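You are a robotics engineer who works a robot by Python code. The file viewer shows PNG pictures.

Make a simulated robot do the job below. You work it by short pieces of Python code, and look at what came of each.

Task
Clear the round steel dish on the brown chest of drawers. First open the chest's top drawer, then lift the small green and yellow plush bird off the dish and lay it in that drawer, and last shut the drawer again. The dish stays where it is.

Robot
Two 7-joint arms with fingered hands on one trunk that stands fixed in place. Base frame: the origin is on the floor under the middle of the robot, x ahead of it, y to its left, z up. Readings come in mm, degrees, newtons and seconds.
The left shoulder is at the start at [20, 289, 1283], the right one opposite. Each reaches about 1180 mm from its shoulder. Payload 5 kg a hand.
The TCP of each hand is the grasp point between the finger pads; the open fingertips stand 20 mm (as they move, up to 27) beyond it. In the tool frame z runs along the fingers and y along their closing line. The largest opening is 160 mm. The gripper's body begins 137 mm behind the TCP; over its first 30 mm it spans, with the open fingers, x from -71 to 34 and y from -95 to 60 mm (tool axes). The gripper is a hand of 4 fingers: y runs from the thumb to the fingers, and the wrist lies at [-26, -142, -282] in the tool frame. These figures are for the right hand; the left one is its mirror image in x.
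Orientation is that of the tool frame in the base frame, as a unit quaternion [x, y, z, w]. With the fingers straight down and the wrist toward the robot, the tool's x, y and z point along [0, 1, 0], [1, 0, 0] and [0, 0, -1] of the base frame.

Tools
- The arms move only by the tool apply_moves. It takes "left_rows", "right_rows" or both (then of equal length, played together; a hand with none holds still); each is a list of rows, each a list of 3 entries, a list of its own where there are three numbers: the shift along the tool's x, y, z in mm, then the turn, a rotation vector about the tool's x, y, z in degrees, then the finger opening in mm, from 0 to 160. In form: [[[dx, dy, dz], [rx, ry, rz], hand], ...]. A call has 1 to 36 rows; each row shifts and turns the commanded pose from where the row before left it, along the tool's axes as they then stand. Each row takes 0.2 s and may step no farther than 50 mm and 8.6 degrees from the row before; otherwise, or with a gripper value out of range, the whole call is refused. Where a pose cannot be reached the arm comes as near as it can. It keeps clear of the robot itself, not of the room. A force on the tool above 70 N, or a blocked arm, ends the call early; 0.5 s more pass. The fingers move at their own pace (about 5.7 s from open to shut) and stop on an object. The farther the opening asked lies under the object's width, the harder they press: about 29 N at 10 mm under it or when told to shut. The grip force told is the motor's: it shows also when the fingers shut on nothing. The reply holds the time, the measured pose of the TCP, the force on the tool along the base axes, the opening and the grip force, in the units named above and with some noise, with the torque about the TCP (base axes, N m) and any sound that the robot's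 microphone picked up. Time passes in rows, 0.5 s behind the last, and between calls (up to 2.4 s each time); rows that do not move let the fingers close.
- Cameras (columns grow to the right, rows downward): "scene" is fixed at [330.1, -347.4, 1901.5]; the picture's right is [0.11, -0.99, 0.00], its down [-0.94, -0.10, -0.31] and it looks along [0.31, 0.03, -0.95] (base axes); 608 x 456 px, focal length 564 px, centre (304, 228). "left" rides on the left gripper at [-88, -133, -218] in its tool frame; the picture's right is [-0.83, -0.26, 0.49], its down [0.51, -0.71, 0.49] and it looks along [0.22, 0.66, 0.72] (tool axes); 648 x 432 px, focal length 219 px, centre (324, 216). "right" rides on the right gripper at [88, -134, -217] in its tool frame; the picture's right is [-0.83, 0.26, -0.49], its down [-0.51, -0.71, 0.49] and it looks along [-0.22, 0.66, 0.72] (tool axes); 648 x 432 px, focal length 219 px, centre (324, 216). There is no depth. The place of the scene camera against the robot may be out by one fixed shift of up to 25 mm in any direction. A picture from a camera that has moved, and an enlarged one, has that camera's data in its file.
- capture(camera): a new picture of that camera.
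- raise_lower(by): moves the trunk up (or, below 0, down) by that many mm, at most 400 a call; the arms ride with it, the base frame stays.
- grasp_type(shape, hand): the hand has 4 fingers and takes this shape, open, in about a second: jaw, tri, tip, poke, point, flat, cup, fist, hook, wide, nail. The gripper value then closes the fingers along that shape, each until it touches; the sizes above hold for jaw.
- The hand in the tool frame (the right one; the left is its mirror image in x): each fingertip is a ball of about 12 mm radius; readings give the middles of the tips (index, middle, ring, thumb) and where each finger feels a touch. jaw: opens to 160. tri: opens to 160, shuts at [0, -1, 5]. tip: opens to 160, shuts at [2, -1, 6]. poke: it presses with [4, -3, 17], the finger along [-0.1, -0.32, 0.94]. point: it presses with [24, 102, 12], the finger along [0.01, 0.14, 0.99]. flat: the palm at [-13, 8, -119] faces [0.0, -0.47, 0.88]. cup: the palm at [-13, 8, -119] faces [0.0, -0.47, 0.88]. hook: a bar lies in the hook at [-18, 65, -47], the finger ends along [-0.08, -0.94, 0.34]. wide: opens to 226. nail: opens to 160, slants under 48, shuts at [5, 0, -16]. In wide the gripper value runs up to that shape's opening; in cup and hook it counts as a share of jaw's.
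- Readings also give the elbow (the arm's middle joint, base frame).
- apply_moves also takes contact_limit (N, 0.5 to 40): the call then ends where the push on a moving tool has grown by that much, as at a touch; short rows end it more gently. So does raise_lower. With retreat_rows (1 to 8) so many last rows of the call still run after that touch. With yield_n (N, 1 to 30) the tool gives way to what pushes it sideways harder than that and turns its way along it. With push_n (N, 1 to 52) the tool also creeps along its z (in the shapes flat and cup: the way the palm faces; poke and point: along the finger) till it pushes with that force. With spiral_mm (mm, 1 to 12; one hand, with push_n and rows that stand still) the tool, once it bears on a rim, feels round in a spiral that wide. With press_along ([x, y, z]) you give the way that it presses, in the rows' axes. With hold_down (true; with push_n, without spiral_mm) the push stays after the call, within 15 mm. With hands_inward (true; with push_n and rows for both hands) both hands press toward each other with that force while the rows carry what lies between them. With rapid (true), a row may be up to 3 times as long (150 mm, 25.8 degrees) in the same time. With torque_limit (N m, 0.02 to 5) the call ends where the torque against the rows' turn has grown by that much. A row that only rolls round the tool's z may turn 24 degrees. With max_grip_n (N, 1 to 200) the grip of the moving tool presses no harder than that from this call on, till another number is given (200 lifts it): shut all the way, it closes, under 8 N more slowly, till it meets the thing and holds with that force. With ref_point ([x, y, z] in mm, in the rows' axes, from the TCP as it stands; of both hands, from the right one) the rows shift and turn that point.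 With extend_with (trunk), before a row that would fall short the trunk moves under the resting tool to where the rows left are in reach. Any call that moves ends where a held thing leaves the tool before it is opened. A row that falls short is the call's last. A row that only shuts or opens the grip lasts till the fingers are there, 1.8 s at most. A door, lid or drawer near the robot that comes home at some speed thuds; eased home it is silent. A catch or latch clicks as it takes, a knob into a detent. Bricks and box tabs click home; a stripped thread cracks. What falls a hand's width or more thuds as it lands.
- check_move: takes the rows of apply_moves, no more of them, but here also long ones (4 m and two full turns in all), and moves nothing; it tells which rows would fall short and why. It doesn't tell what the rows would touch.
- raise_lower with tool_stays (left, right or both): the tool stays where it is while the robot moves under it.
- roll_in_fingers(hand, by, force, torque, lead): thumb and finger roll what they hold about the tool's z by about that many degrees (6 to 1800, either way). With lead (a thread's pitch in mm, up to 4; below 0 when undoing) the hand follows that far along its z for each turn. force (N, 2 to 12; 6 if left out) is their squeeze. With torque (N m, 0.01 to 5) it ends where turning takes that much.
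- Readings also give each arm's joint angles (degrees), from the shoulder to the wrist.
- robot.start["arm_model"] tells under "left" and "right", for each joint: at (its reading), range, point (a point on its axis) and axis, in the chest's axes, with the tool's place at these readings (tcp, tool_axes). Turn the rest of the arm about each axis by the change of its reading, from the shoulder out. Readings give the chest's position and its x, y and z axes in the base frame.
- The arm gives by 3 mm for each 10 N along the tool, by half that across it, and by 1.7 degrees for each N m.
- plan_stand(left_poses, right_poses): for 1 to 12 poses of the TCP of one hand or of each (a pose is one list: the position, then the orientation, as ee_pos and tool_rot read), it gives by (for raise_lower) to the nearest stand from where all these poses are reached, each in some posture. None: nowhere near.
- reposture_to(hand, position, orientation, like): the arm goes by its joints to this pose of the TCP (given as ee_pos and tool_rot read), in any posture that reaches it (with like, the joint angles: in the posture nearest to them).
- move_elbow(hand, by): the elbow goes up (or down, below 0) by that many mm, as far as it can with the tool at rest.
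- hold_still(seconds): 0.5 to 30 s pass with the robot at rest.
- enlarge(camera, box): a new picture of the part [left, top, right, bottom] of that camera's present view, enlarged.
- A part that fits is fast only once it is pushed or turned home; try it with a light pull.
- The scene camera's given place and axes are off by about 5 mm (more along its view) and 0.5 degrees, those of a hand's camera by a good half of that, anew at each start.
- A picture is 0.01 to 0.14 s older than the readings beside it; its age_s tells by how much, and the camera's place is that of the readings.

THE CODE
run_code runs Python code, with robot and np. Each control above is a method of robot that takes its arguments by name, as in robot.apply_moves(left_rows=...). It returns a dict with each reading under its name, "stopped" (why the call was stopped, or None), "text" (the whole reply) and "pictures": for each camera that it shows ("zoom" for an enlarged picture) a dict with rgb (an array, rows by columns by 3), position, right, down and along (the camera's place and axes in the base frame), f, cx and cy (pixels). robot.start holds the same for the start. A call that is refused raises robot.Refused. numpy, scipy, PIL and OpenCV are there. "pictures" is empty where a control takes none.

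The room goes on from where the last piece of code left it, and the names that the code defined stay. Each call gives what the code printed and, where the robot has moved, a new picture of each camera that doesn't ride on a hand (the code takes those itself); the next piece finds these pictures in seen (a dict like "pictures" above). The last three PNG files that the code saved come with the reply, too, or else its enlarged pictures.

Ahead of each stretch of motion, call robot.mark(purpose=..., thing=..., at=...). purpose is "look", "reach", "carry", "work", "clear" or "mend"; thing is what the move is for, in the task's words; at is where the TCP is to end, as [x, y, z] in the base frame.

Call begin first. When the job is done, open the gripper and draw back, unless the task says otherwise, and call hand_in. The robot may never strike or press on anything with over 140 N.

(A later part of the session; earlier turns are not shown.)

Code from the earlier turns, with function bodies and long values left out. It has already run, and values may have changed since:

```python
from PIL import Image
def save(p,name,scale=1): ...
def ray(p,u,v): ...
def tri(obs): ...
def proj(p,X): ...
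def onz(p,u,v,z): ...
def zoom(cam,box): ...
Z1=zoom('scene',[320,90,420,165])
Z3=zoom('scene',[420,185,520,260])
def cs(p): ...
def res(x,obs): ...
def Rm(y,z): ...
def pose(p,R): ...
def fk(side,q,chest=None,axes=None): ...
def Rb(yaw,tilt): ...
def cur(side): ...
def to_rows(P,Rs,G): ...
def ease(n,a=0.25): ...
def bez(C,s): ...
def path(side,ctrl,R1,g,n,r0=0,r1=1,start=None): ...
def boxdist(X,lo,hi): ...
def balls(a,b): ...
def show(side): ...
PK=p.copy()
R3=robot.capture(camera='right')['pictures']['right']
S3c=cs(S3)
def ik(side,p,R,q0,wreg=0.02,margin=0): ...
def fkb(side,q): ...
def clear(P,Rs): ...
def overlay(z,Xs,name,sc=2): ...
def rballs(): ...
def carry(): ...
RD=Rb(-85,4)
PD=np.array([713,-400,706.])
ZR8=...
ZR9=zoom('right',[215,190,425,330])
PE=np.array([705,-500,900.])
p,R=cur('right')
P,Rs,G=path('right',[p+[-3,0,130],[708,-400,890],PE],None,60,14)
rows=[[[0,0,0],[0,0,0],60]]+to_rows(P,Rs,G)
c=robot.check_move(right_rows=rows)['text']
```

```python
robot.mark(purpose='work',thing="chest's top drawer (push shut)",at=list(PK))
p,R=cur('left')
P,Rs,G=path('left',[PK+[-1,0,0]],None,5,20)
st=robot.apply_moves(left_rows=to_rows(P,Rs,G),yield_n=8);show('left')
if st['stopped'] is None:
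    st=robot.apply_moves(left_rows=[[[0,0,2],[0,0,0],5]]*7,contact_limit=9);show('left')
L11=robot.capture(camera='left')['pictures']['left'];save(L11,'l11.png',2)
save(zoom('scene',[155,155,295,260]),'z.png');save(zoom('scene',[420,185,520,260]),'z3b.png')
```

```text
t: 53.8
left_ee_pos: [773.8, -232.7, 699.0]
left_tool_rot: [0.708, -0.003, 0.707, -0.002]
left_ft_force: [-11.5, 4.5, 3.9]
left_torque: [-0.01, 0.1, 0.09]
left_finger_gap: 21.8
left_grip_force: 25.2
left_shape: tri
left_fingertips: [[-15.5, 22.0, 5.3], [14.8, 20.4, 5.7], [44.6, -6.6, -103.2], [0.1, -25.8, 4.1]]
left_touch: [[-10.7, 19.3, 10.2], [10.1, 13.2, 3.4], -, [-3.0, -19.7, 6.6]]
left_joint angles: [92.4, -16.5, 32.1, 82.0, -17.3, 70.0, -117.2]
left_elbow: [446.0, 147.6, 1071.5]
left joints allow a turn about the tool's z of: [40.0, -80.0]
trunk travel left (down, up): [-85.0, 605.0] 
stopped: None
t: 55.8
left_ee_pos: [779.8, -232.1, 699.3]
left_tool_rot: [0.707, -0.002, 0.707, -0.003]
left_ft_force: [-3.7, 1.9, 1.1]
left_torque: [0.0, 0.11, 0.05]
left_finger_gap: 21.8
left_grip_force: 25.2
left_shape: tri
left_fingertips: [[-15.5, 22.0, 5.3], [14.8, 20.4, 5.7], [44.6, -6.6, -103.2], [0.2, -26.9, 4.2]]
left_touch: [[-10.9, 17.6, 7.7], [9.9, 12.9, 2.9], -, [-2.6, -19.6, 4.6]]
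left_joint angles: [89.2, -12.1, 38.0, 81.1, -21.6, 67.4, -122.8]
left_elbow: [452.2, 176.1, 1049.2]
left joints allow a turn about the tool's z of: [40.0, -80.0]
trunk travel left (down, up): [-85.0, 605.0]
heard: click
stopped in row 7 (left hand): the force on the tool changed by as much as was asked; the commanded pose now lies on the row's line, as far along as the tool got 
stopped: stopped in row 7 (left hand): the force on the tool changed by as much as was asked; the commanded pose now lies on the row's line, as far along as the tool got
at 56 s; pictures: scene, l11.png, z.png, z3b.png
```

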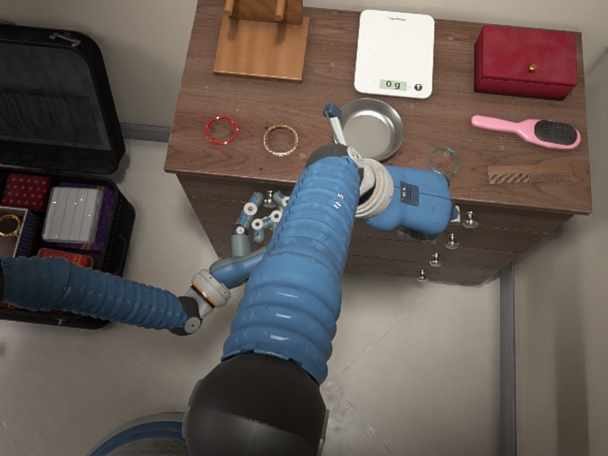

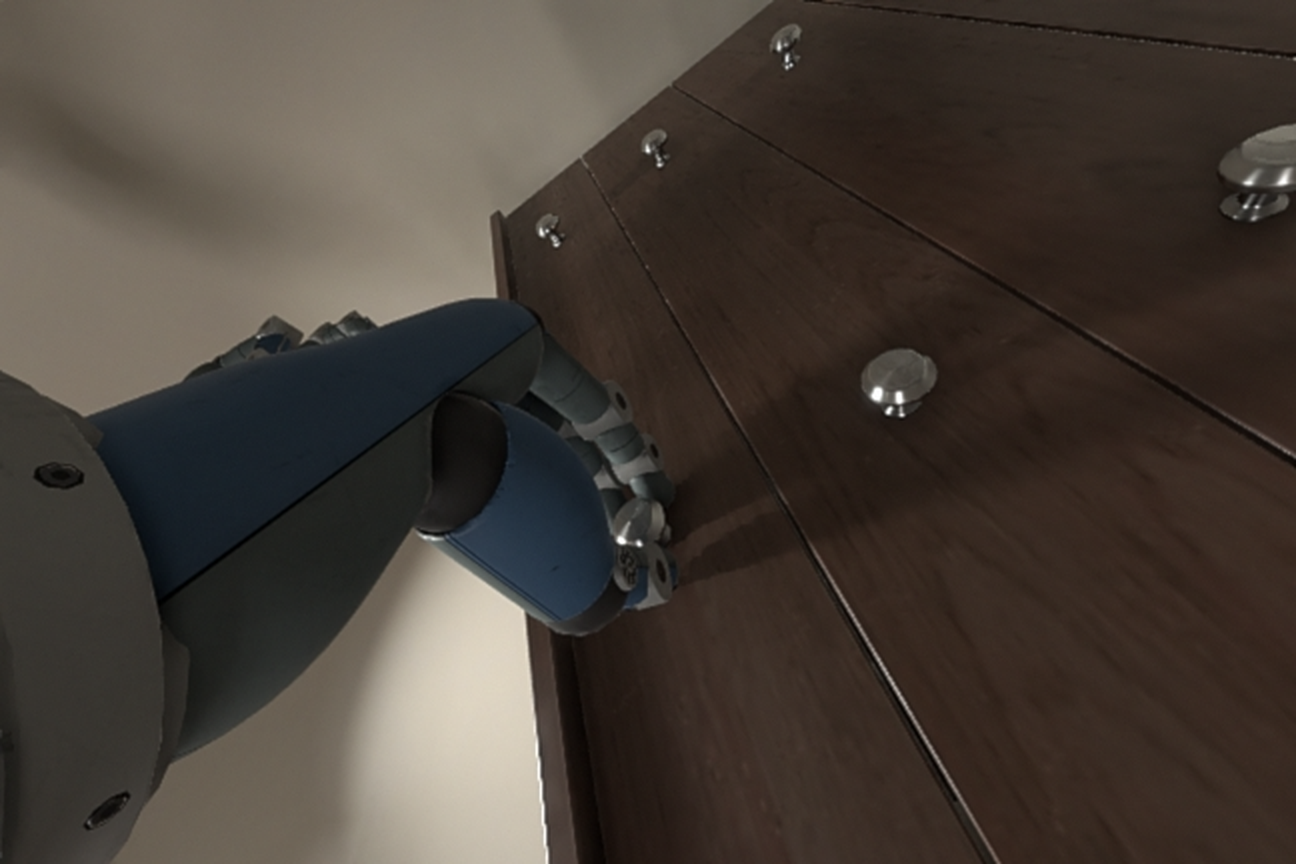

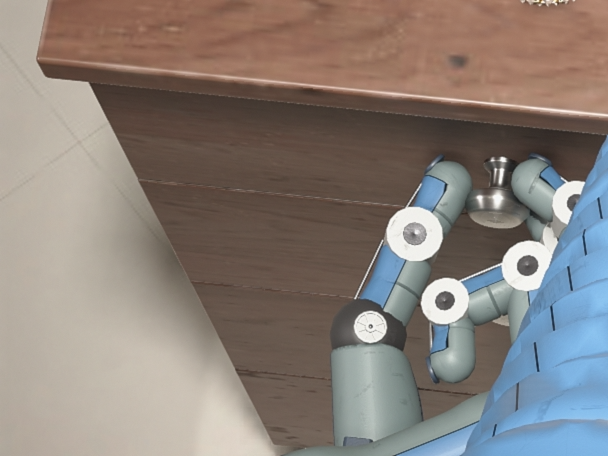

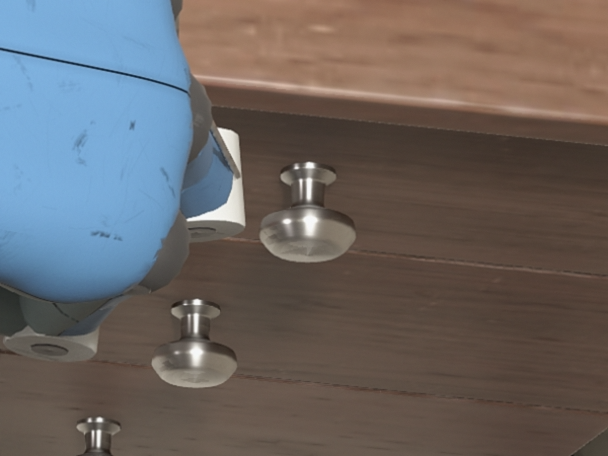

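```python
p,R=cur('left');PE=p+[-130,0,0]
robot.mark(purpose='clear',thing="left knob of the chest's top drawer",at=list(PE))
P,Rs,G=path('left',[PE],None,80,10)
st=robot.apply_moves(left_rows=[[[0,0,-1.5],[0,0,0],55],[[0,0,0],[0,0,0],55]]+to_rows(P,Rs,G));print(st['text'],st['stopped'])
Zf=zoom('scene',[420,185,520,260]);Image.fromarray(np.hstack([Z3['rgb'],Zf['rgb']])).save('a.png')
Zd=zoom('scene',[320,90,420,165]);Image.fromarray(np.hstack([Z1['rgb'],Zd['rgb']])).save('b.png')
save(robot.capture(camera='right')['pictures']['right'],'c.png',2)
```

```text
t: 58.6
left_ee_pos: [649.3, -230.8, 701.0]
left_tool_rot: [0.706, -0.003, 0.708, -0.002]
left_ft_force: [-0.2, 0.5, 0.1]
left_torque: [-0.01, -0.02, 0.02]
left_finger_gap: 80.1
left_grip_force: 0.0
left_shape: tri
left_fingertips: [[-14.7, 52.5, 6.0], [14.8, 52.0, 5.9], [45.1, -11.6, -87.3], [0.3, -54.4, 4.4]]
left_joint angles: [87.0, -11.1, 41.9, 97.9, -21.1, 82.4, -133.6]
left_elbow: [453.6, 181.1, 1034.1]
right_ee_pos: [702.9, -501.4, 898.1]
right_tool_rot: [0.999, 0.04, 0.035, -0.005]
right_ft_force: [-0.4, -0.6, -0.2]
right_torque: [0.01, 0.01, -0.02]
right_finger_gap: 58.9
right_grip_force: 0.1
right_shape: tri
right_fingertips: [[15.1, 41.9, 7.0], [-14.2, 42.2, 6.8], [-44.6, -10.8, -86.6], [-1.0, -44.6, 4.9]]
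right_joint angles: [144.9, 2.9, -6.3, 95.6, -48.3, -48.3, 113.0]
right_elbow: [306.3, -313.7, 1426.4]
left joints allow a turn about the tool's z of: [40.0, -90.0]
trunk travel left (down, up): [-85.0, 605.0]
chest position: [8.1, -3.8, 1082.7]
chest axes: [[1.0, 0.0, -0.0074], [0.0, 1.0, 0.003], [0.0074, -0.003, 1.0]] None
at 59 s; pictures: scene, a.png, b.png, c.png
```

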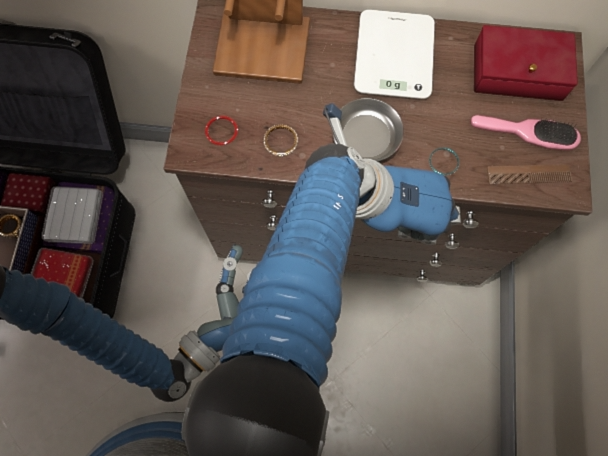

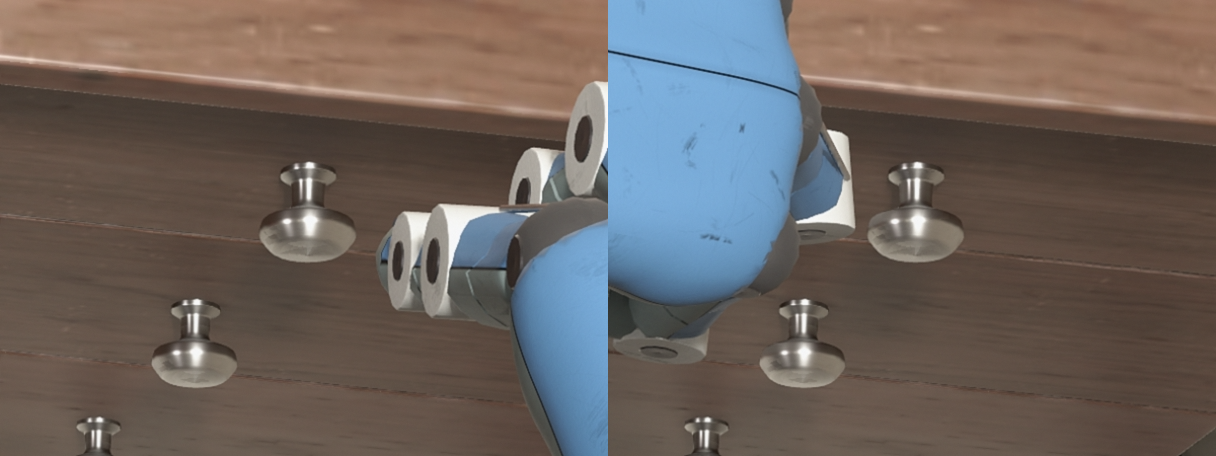

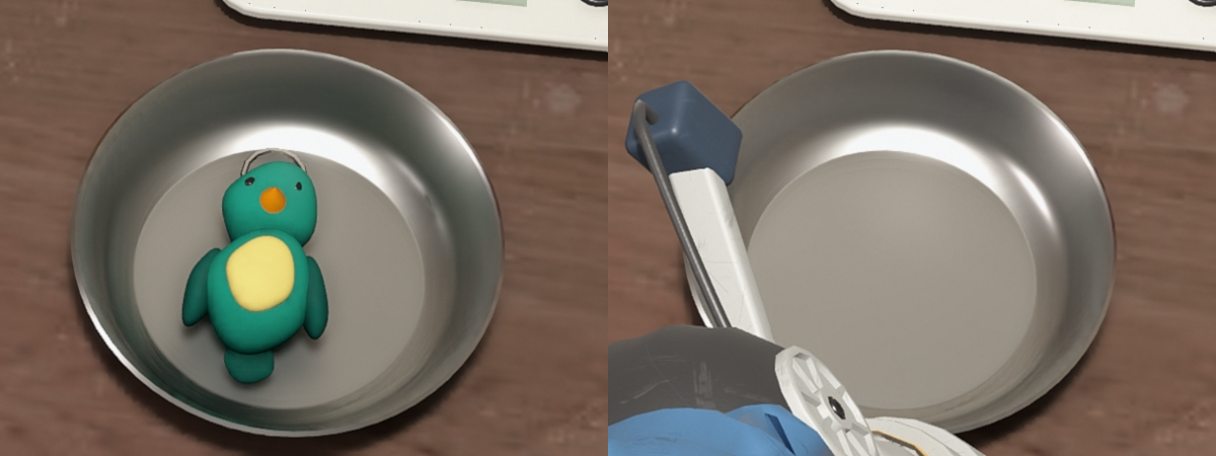

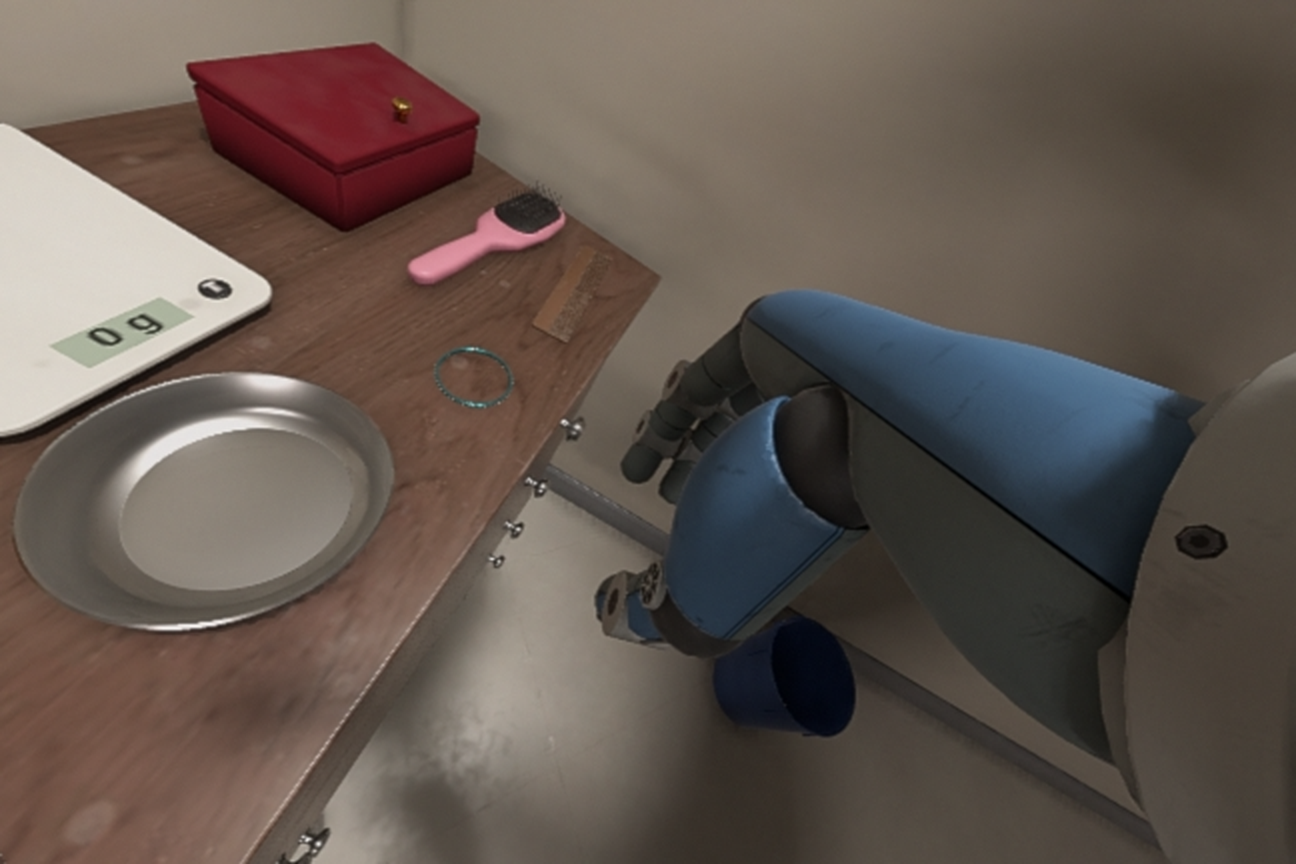

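Request:
hand_in()

```text
Handed in.
```

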